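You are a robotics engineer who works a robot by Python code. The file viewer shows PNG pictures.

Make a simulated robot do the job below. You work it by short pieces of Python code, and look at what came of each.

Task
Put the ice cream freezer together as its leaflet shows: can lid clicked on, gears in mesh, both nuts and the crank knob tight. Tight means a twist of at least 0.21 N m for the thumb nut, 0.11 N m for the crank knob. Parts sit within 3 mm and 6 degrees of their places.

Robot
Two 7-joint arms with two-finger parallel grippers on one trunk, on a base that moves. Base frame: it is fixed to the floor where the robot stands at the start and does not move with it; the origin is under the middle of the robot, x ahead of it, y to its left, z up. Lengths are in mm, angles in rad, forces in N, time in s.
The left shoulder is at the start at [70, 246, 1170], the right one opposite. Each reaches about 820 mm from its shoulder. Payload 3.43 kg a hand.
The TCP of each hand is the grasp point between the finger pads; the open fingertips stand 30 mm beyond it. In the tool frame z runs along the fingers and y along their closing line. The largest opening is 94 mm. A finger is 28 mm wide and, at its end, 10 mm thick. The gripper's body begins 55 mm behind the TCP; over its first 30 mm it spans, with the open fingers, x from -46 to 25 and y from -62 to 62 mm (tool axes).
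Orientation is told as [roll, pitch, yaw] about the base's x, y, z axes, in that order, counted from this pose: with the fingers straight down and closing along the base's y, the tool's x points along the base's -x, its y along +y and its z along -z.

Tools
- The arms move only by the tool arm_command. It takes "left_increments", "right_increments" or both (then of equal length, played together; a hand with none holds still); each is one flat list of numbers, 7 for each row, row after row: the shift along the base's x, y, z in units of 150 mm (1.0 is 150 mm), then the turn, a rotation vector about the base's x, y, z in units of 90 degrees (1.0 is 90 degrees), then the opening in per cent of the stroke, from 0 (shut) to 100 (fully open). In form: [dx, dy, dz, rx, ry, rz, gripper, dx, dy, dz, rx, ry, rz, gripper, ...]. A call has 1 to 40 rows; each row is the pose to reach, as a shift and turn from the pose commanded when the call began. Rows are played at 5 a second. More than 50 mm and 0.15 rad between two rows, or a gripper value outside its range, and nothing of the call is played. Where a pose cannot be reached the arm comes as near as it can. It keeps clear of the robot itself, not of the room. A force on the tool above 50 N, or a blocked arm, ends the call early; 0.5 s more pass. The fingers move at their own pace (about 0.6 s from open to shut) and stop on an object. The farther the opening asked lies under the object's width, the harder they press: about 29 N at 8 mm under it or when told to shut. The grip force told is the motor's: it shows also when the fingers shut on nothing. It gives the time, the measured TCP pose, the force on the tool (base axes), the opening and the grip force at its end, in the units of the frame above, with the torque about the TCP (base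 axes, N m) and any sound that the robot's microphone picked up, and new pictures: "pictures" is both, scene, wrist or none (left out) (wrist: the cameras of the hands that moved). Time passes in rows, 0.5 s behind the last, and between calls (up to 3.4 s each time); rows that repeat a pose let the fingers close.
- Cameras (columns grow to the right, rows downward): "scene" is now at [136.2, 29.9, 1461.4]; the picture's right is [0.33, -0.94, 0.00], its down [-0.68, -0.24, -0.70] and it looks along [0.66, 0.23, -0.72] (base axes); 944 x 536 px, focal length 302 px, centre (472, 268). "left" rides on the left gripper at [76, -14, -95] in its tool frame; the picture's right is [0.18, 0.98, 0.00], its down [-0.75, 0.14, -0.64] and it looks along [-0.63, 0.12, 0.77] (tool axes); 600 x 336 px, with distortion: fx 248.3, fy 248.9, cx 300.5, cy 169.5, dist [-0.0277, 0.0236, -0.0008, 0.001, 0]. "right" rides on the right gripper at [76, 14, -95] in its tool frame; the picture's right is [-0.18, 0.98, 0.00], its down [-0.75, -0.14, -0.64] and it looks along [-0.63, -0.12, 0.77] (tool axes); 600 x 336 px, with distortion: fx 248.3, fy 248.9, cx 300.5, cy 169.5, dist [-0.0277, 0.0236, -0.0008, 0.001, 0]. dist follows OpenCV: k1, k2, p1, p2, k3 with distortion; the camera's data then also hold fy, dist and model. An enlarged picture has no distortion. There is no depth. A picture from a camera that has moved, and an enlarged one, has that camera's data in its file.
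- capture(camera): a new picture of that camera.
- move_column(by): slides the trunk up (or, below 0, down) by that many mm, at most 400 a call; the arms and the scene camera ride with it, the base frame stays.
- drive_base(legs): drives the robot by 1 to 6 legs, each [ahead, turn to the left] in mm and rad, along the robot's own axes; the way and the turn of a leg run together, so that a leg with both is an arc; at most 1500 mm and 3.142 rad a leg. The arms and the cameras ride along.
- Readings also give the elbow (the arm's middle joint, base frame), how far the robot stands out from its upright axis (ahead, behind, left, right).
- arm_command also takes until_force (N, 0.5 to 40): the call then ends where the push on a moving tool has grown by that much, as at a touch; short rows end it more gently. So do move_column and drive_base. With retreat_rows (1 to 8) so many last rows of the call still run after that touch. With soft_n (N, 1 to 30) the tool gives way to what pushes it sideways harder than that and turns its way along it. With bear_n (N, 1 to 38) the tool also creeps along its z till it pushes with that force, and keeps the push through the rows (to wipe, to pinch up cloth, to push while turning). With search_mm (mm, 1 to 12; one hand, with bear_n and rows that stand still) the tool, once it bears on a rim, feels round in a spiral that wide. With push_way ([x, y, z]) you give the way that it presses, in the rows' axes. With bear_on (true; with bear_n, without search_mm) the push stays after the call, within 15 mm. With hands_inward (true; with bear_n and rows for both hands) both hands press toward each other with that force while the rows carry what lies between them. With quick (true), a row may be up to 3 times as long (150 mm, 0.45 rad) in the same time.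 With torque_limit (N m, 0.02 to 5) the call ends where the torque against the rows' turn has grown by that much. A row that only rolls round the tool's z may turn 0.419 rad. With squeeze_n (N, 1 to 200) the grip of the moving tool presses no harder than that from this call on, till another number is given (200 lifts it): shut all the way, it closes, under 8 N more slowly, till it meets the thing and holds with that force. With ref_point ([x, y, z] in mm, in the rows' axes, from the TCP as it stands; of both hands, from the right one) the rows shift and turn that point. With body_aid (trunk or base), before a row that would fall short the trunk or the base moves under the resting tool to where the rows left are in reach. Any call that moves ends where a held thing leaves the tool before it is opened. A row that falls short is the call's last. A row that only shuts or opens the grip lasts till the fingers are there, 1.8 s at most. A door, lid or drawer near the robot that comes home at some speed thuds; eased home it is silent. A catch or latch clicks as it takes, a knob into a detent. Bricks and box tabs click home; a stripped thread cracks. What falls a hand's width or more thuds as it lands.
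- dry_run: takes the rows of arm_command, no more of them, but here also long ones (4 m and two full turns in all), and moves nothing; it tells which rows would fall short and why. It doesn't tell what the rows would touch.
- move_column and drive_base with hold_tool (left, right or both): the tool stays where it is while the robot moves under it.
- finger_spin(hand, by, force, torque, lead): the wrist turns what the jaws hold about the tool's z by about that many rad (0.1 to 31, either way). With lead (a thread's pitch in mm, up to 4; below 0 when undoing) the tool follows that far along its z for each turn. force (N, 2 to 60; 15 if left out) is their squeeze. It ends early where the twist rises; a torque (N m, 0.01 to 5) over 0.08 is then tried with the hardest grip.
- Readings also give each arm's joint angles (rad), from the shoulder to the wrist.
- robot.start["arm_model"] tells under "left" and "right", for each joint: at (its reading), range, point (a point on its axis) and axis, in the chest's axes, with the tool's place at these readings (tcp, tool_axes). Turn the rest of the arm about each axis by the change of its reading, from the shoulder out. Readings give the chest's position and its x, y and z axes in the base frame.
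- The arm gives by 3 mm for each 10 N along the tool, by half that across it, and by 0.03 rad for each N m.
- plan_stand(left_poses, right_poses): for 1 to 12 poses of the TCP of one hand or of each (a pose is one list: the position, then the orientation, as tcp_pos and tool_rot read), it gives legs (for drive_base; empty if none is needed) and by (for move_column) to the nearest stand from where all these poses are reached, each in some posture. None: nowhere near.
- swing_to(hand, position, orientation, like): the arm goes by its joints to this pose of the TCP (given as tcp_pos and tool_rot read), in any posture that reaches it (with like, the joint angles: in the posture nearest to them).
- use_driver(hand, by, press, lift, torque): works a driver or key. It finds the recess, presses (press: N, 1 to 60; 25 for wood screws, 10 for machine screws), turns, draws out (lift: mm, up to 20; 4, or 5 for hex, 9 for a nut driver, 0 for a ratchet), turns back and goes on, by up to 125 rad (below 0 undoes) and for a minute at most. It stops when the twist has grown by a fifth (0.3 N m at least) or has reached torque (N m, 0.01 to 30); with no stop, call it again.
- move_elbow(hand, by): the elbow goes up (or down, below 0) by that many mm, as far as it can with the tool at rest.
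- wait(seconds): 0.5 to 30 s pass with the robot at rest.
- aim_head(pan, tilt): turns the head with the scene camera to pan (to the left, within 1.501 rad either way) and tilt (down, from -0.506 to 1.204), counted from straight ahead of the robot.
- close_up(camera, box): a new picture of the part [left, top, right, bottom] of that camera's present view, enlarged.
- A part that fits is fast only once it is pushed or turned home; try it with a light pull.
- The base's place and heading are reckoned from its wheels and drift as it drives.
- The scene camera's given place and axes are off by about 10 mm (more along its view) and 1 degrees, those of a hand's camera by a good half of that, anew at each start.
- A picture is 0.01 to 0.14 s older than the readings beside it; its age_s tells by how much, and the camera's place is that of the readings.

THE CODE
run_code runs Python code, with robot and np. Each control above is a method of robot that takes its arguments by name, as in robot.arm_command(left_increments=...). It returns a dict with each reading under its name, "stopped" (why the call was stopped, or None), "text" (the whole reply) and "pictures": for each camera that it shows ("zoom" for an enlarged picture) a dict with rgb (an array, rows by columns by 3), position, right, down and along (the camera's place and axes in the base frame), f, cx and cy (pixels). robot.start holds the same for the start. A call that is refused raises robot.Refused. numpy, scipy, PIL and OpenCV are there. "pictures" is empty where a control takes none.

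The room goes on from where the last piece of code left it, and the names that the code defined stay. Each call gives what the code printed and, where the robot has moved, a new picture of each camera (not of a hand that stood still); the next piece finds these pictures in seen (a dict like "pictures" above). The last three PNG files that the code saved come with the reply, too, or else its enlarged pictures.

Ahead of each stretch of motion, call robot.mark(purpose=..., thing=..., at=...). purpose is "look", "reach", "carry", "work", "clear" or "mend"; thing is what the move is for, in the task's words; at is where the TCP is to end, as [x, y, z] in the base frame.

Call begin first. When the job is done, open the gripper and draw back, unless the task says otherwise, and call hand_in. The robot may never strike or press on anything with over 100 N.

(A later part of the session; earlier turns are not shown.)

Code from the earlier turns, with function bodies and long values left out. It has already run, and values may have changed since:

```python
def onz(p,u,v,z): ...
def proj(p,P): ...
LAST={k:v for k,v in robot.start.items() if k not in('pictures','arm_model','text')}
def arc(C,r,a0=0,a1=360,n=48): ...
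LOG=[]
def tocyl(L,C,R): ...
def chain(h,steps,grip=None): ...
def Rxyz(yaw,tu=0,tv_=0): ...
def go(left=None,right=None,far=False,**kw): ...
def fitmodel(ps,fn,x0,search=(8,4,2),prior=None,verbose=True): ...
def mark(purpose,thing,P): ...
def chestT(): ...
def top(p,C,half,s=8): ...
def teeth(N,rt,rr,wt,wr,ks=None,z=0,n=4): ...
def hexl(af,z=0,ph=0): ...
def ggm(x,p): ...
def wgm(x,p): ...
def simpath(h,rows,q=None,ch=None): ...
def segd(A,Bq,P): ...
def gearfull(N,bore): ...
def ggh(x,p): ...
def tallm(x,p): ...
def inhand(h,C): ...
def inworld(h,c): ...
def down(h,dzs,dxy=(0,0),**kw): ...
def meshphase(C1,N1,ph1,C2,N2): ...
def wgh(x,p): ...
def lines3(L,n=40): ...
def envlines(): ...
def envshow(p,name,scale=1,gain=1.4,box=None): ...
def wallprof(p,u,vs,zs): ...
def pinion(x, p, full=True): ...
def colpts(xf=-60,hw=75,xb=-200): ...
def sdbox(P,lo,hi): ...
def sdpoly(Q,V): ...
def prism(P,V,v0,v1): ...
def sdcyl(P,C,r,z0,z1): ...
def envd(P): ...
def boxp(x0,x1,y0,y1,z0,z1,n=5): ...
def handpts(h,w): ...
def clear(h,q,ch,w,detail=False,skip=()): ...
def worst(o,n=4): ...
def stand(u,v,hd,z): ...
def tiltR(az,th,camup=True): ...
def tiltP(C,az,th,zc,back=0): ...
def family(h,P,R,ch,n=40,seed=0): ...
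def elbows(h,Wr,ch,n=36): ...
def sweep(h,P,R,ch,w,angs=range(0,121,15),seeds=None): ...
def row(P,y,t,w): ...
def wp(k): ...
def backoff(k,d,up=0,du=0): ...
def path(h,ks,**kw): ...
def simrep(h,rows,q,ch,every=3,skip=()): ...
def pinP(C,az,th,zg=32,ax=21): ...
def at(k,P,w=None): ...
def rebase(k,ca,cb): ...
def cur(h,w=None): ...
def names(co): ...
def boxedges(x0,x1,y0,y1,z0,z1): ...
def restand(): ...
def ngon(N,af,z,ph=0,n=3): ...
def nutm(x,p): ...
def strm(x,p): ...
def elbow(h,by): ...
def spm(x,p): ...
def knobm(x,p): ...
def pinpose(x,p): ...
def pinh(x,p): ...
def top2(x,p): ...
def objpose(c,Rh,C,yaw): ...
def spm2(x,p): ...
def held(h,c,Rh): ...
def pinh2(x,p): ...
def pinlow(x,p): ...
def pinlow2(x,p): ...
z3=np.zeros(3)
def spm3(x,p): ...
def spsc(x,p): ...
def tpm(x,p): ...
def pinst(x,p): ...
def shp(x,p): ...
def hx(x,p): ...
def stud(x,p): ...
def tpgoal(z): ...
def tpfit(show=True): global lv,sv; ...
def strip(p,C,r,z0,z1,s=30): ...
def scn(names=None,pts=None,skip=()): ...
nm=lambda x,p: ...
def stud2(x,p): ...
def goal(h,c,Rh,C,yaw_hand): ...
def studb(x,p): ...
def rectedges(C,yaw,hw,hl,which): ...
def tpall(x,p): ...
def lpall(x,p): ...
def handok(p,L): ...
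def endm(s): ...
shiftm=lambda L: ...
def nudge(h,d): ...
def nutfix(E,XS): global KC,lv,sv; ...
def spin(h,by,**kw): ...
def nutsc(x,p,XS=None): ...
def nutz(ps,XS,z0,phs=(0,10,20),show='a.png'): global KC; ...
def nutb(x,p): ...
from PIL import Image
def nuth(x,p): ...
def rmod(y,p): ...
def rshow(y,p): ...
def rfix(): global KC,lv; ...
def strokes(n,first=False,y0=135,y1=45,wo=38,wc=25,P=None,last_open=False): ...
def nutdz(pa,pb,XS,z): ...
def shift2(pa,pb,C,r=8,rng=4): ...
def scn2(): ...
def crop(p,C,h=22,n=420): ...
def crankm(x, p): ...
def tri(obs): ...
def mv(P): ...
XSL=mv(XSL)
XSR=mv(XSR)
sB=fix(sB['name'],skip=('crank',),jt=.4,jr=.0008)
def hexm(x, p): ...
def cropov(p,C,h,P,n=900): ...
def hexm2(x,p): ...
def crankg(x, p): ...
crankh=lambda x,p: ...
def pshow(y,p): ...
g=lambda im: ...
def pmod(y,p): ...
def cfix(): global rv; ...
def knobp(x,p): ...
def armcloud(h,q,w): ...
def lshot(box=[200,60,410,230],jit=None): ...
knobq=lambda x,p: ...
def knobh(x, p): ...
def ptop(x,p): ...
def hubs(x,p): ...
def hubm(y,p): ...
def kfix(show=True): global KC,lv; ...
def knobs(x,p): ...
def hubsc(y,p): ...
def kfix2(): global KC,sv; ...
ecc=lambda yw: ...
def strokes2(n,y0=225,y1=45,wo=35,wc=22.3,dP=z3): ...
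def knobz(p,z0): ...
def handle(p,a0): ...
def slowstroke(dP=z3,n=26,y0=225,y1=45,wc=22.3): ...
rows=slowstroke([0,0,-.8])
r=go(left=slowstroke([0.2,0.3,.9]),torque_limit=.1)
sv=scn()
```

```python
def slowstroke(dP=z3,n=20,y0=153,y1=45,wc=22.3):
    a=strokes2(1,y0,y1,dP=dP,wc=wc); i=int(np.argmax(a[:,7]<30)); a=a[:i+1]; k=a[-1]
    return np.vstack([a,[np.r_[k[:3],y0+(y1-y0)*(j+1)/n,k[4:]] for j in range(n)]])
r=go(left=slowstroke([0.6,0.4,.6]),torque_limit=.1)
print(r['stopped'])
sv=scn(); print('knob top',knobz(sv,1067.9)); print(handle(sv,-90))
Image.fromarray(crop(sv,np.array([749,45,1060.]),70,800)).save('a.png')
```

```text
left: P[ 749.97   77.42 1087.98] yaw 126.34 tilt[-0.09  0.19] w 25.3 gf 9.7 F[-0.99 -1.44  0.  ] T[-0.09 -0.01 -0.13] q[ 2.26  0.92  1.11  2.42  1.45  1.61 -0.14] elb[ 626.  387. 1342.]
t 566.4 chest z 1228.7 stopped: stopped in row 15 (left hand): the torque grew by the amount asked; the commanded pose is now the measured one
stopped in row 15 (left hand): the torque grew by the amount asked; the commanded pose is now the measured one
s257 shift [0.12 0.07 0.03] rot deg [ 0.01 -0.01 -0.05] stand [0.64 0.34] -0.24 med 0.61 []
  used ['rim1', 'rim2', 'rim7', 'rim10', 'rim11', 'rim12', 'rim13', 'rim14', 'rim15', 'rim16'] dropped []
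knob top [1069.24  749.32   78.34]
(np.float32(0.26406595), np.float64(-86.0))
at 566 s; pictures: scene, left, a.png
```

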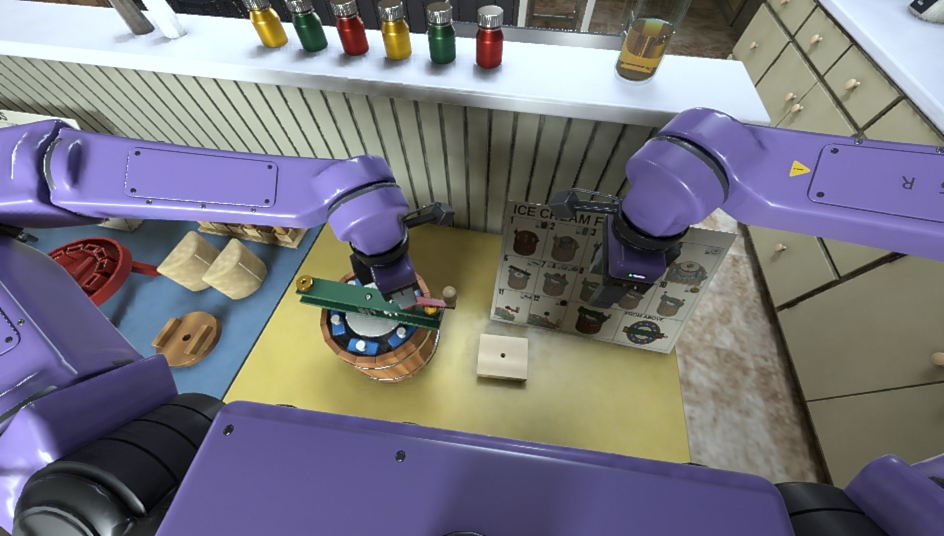

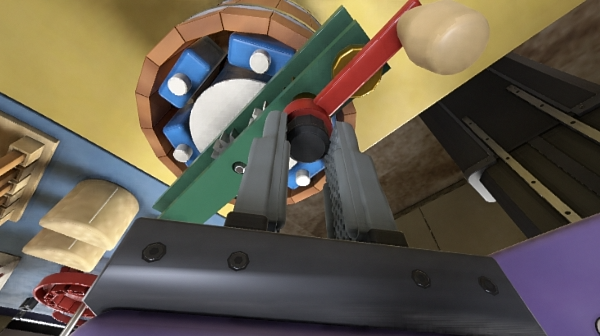

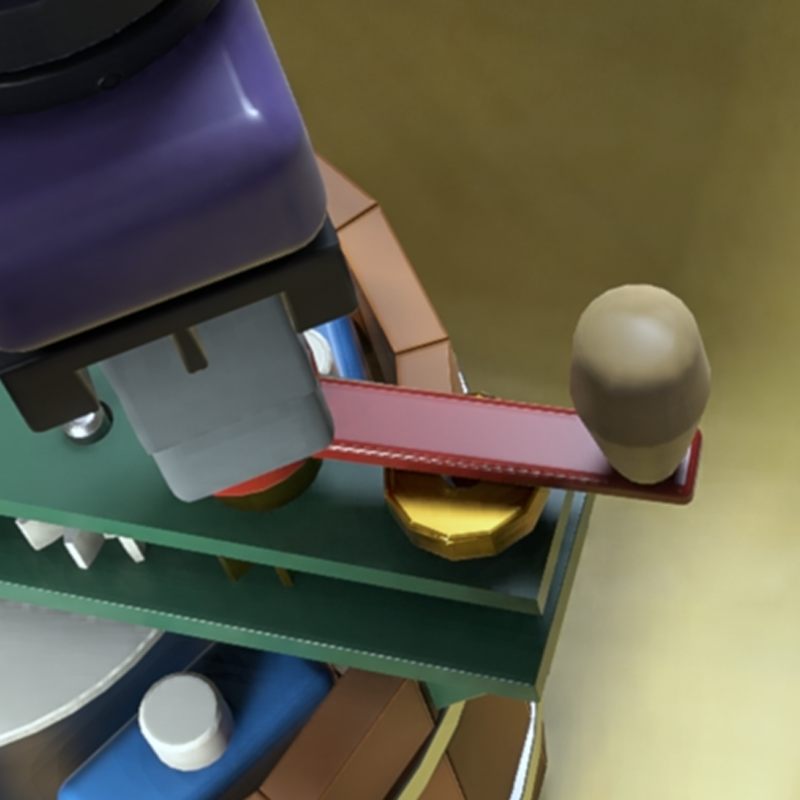

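```python
r=go(left=chain('left',[([0,0,0],1,-.6,19.5),([0,0,0],4,-4.6)]))
print([l for l in r['text'].split('\n') if 'sound' in l or 'torque' in l])
```

```text
left: P[ 749.97   76.61 1088.56] yaw 121.99 tilt[-0.13  0.43] w 25.0 gf 16.2 F[-1.91 -4.09  0.3 ] T[-0.09  0.05  0.15] q[ 2.26  0.92  1.1   2.42  1.45  1.61 -0.22] elb[ 626.  387. 1342.]
t 567.8 chest z 1226.8 stopped: 
  lag left [ 0.   -0.81  0.57] miss [ 0.   -0.81  0.57]
['left_ft_torque: [-0.1, 0.01, 0.15]', 'right_ft_torque: [-0.01, 0.01, 0.01]']
at 568 s; pictures: scene, left
```

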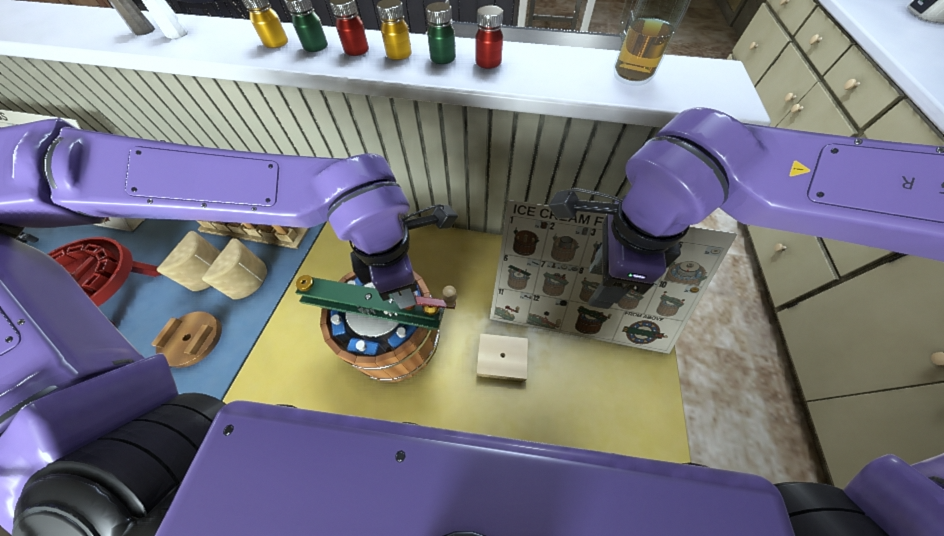

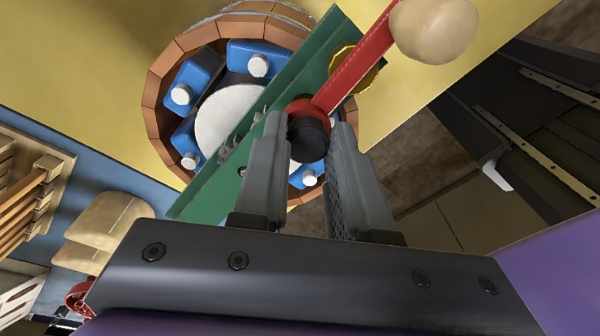

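```python
r=go(left=chain('left',[([0,0,0],3,-3.2)]))
print([l for l in r['text'].split('\n') if 'sound' in l or 'torque' in l])
```

```text
left: P[ 749.08   76.85 1088.19] yaw 118.38 tilt[-0.21  0.36] w 25.0 gf 16.2 F[-2.74 -2.9   0.5 ] T[-0.04 -0.    0.17] q[ 2.26  0.92  1.1   2.42  1.45  1.61 -0.28] elb[ 626.  387. 1342.]
t 568.8 chest z 1226.8 stopped: 
  lag left [-0.89 -0.57  0.2 ] miss [-0.89  0.24 -0.37]
['left_ft_torque: [-0.04, -0.02, 0.17]', 'right_ft_torque: [0.01, -0.02, 0.04]']
at 569 s; pictures: scene, left
```

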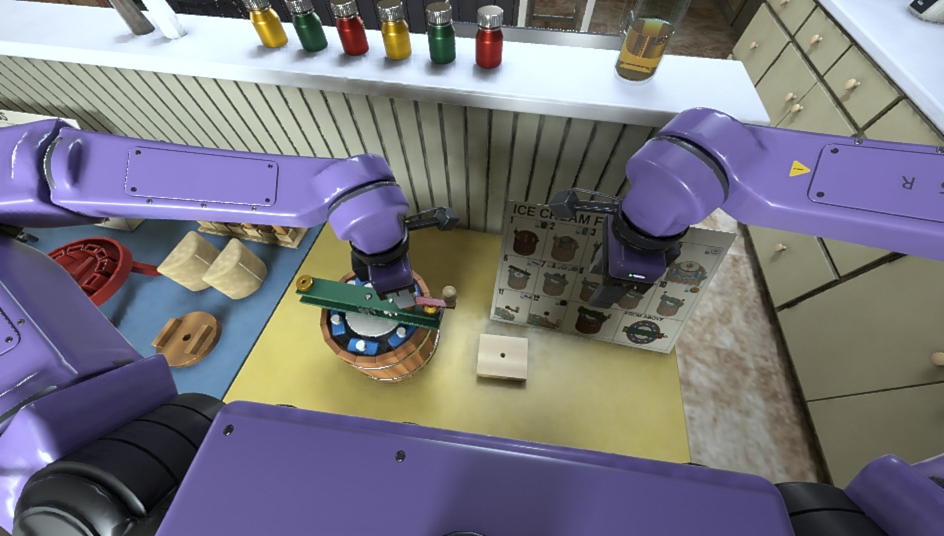

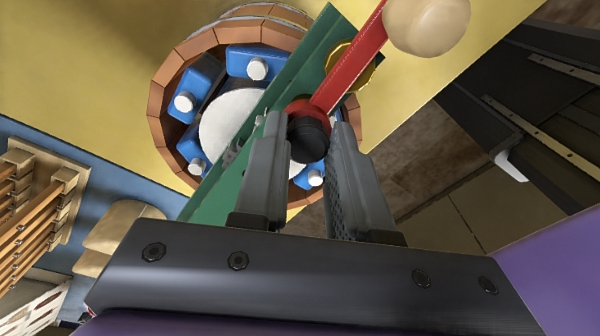

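```python
r=go(left=chain('left',[([0,0,0],3,-3.5)]))
print([l for l in r['text'].split('\n') if 'sound' in l or 'torque' in l])
```

```text
left: P[ 750.96   76.62 1087.99] yaw 115.03 tilt[0.03 0.42] w 24.9 gf 16.1 F[-1.71 -3.3  -0.4 ] T[-0.05 -0.    0.17] q[ 2.27  0.91  1.1   2.42  1.45  1.61 -0.34] elb[ 629.  384. 1344.]
t 570.0 chest z 1226.8 stopped: 
  lag left [ 0.99 -0.79  0.  ] miss [ 1.88 -0.23 -0.2 ]
['left_ft_torque: [-0.05, -0.02, 0.17]', 'right_ft_torque: [0.03, -0.01, -0.01]']
at 570 s; pictures: scene, left
```

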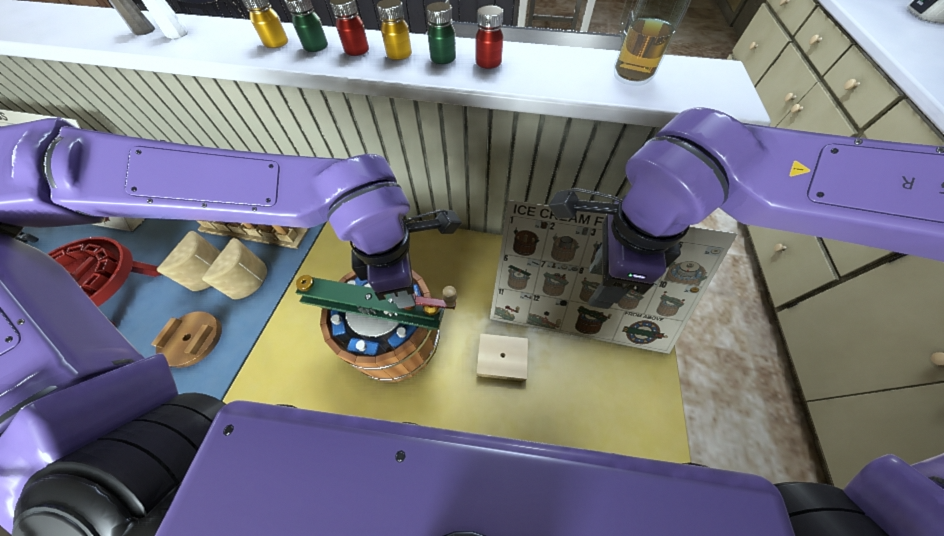

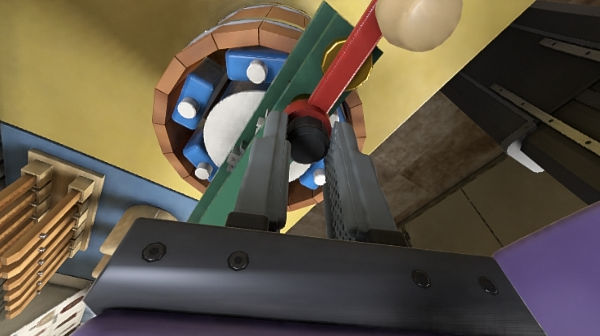

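```python
mark('clear','crank knob',[790,300,1170])
r=go(left=chain('left',[([0,0,0],1,0,40)]))
k0=cur('left',40); rows=path('left',[k0,at(k0,k0[:3]+[0,0,62]),row([790,300,1170],135,z3,60)])
simrep('left',rows,np.array(LAST['left_joint angles']),chestT(),2)
r=go(left=rows,far=True)
sF=scn(); print('knob top',knobz(sF,1068)); print(handle(sF,-88))
xf=fitmodel([sF],hubs,[749.3,78.4,1052.4,-86],search=(6,4,3,2),prior=[1,1,.3,3])
Image.fromarray(crop(sF,np.array([748,140,990.]),175,1100)).save('a.png')
Image.fromarray(crop(sF,np.array([749,50,1055.]),65,800)).save('b.png')
Image.fromarray(np.hstack([crop(sF,np.array([747,273,1028.]),30,500),crop(sF,np.array([738,135,1005.]),55,500)])).save('c.png')
```

```text
left: P[ 750.93   76.86 1088.73] yaw 114.60 tilt[-0.    0.36] w 39.9 gf 0.0 F[ 0.11  0.28 -0.9 ] T[0. 0. 0.] q[ 2.27  0.91  1.1   2.42  1.45  1.61 -0.35] elb[ 624.  385. 1346.]
t 570.8 chest z 1227.6 stopped:  left_mean force: [-0.3, -1.0, -0.05] right_mean force: [-0.02, -0.12, -0.11]
  lag left [ 0.96 -0.56  0.75] miss [-0.03  0.23  0.74]
0 [ 751.   77. 1102.  115.] elb [ 626.  383. 1349.] q [ 2.29  0.91  1.12  2.4   1.48  1.64 -0.37] err 0 [(('tips', 'tub'), 92.1), (('body', 'pin'), 97.3), (('fing', 'tub'), 112.1)]
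2 [ 756.  108. 1153.  117.] elb [ 591.  400. 1351.] q [ 2.42  1.02  1.13  2.35  1.52  1.82 -0.53] err 0 [(('tips', 'tub'), 142.6), (('body', 'pin'), 146.8), (('fing', 'tub'), 162.5)]
4 [ 770.  184. 1160.  124.] elb [ 544.  429. 1314.] q [ 2.53  1.24  0.99  2.31  1.34  2.02 -0.73] err 0 [(('tips', 'tub'), 149.9), (('body', 'pin'), 164.5), (('fing', 'tub'), 169.9)]
6 [ 783.  260. 1167.  131.] elb [ 513.  443. 1278.] q [ 2.62  1.41  0.9   2.2   1.11  2.23 -0.96] err 0 [(('tips', 'tub'), 156.6), (('fing', 'tub'), 176.6), (('cam', 'counter'), 177.3)]
8 [ 790.  300. 1170.  135.] elb [ 503.  446. 1264.] q [ 2.65  1.47  0.86  2.12  0.99  2.33 -1.09] err 0 [(('tips', 'tub'), 160.2), (('cam', 'counter'), 168.0), (('fing', 'tub'), 180.0)]
left: P[ 789.8   300.55 1169.87] yaw 135.01 tilt[0.03 0.04] w 60.3 gf 0.0 F[0.1  1.36 0.6 ] T[-0.03 -0.01  0.01] q[ 2.71  1.47  0.81  2.12  0.99  2.33 -1.09] elb[ 499.  449. 1265.]
t 573.1 chest z 1227.5 stopped: 
  lag left [-0.2   0.55 -0.13] miss [-0.2   0.55 -0.13]
s258 shift [ 0.01 -0.07  0.22] rot deg [ 0.   -0.01 -0.08] stand [0.64 0.34] -0.24 med 0.63 []
  used ['rim1', 'rim2', 'rim3', 'rim4', 'rim5', 'rim6', 'rim7', 'rim10', 'rim11', 'rim12', 'rim13', 'rim14', 'rim15', 'rim16'] dropped []
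knob top [1067.78  749.32   78.34]
(np.float32(0.20000114), np.float64(-86.0))
[ 749.27   78.12 1052.39  -85.96] med res 0.33 n 54
at 573 s; pictures: scene, left, a.png, b.png, c.png
```

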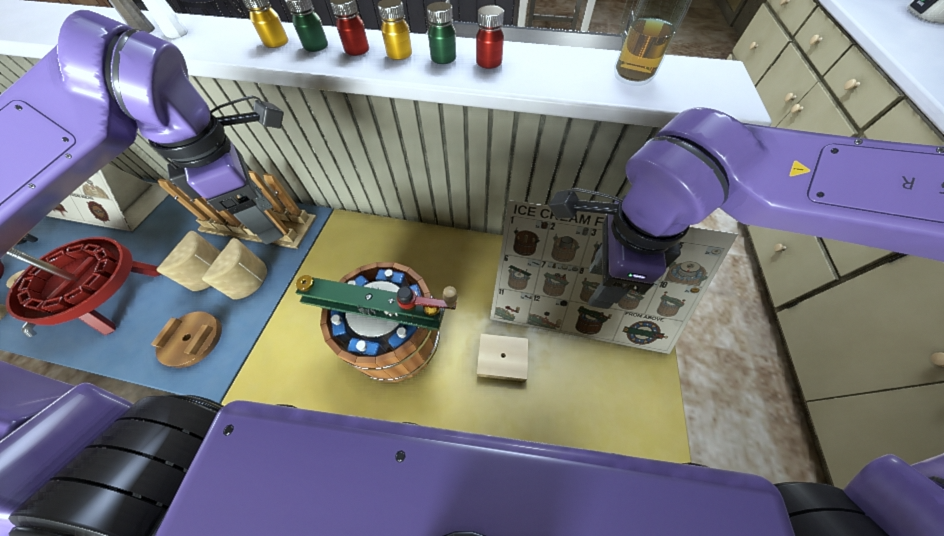

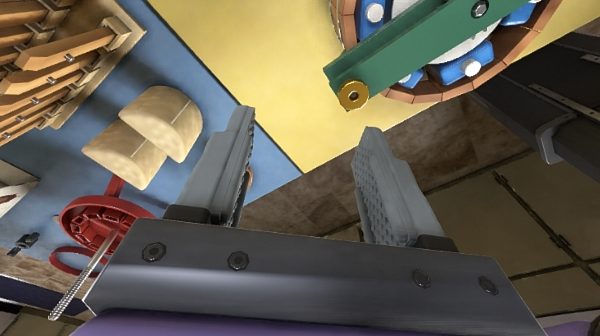

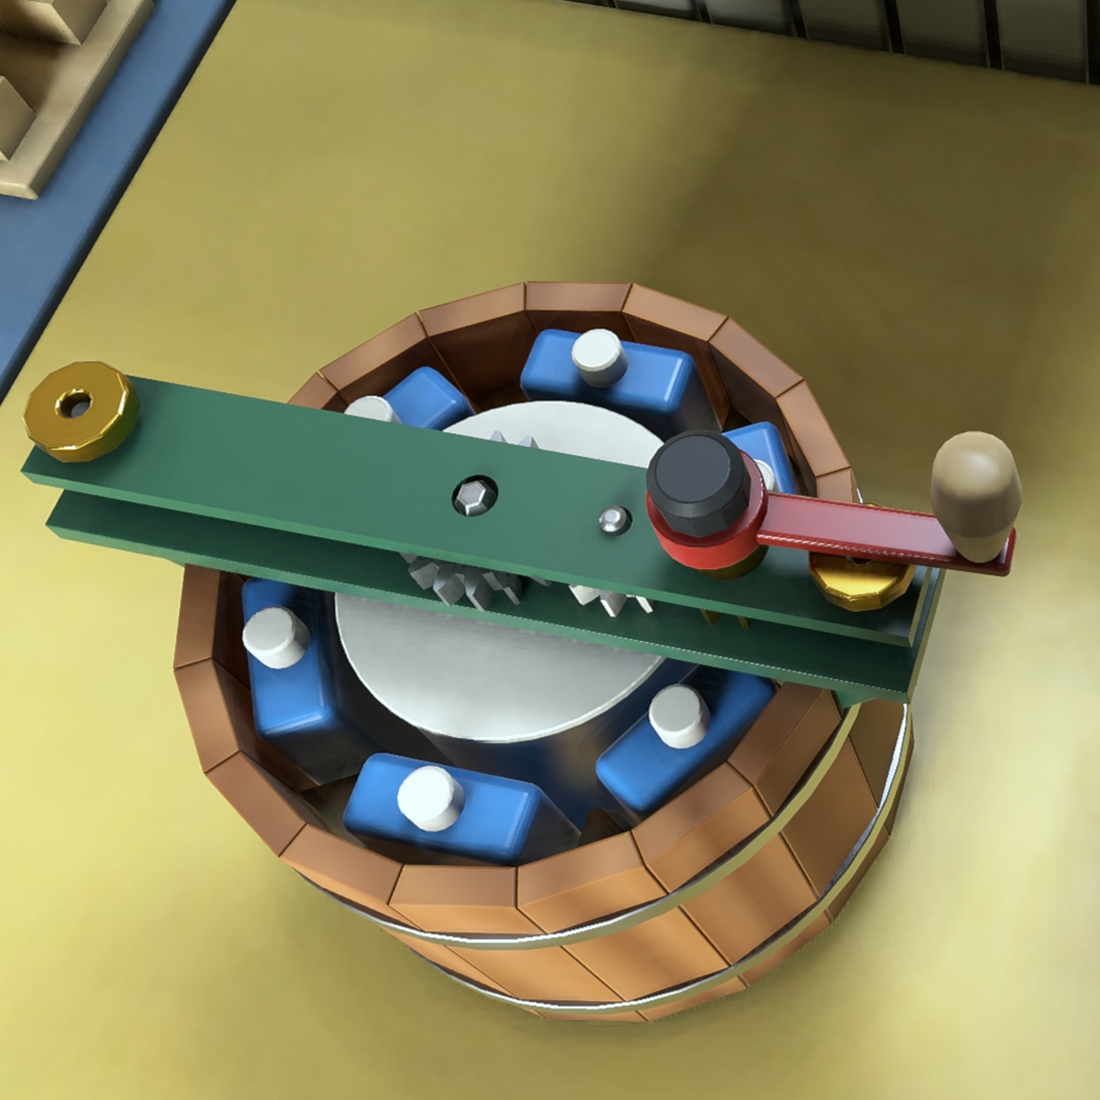

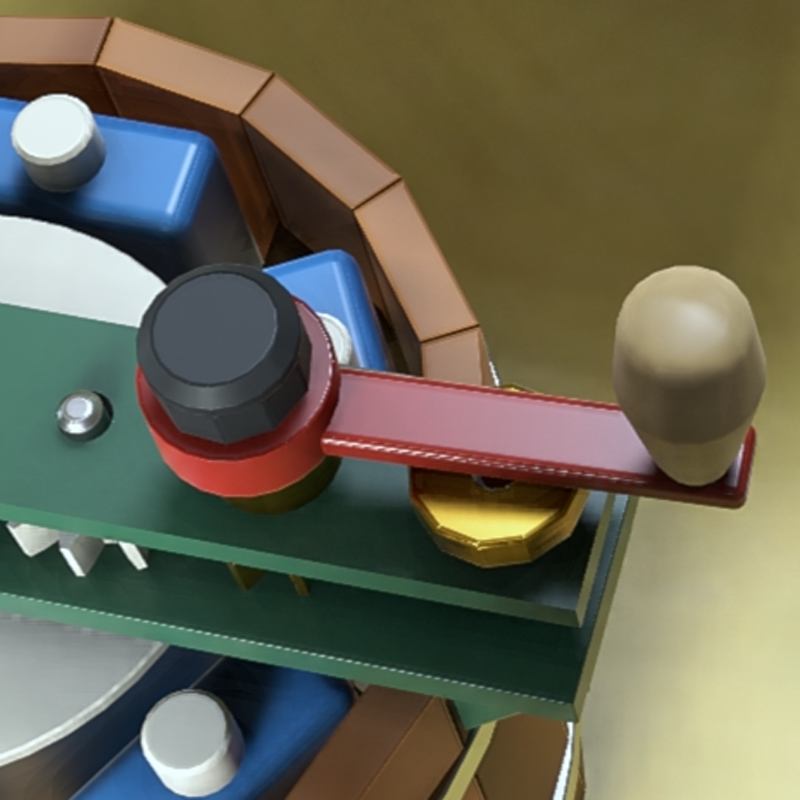

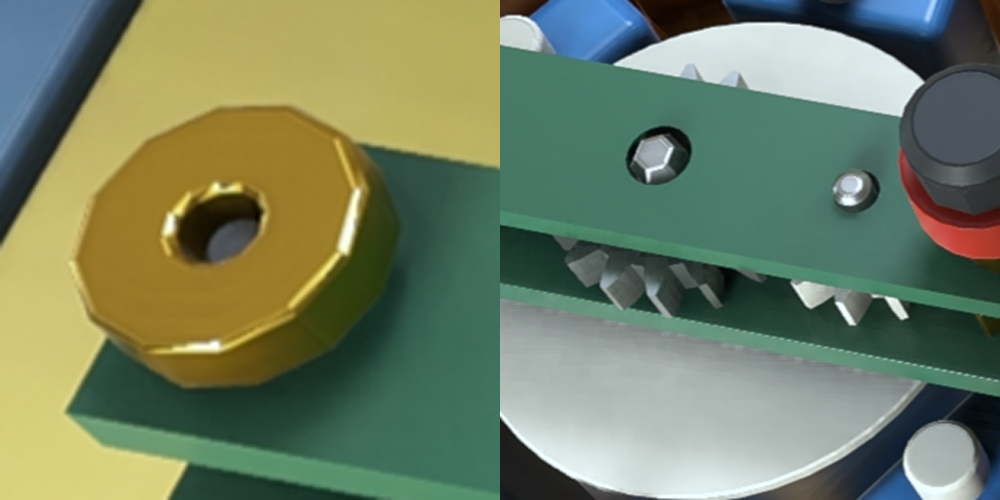

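```python
for t in LOG:
    s=[l for l in t.split('\n') if any(w in l.lower() for w in('sound','crack','click','thud','heard'))]
    if s: print([l for l in t.split('\n') if l.startswith('time_s')],s)
nb=lambda x,p: [arc([x[1],x[2],x[0]],4.95,0,350,30)]
for nm_,XS,p in (('left',XSL,sB),('right',XSR,sB),('left now',XSL,sF)):
    KC={}; best=[]
    f=lambda x,p: tocyl(ngon(12,28.6,-.2,n=4),np.array([x[2],x[3],x[0]]),Rxyz(x[1]))
    for ph in (0,8,16,24): best.append(fitmodel([p],f,[1034.2,ph,*XS[:2]],search=(5,3,2),prior=[3,15,.05,.05],verbose=False)[:2].round(2))
    print(nm_,best)
# pack caps
C_=np.array([748,140,990.]); uv=proj(sF,C_); m_=int(2*175*sF['f']/np.linalg.norm(C_-sF['position']))
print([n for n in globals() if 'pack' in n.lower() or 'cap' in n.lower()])
TC=mv([747.3,155.7]); print('tub centre',TC)
caps=[(598,352),(272,632),(428,792),(677,711),(370,415)]
for q in caps[:4]:
    print([ (z_,(lambda P:(round(float(np.hypot(*(P[:2]-TC))),1),round(float(np.degrees(np.arctan2(*(P[:2]-TC)[::-1]))),1)))(onz(sF,*(uv+(np.array(q)-549.5)*m_/1100),z_))) for z_ in (965,975,985)])
```

```text
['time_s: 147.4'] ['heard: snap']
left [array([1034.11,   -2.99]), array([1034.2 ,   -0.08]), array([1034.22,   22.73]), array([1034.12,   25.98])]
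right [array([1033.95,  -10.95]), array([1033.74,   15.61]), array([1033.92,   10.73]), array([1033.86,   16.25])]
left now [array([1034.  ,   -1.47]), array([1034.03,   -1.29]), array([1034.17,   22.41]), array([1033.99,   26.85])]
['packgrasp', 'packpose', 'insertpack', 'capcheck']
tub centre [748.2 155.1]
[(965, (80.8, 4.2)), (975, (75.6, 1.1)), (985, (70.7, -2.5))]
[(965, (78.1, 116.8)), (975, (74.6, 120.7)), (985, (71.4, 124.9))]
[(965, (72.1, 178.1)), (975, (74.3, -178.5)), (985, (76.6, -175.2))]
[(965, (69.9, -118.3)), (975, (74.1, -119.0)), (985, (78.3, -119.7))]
at 573 s; pictures: none, as the robot has not moved
```

Request:
hand_in()

```text
Handed in.
```

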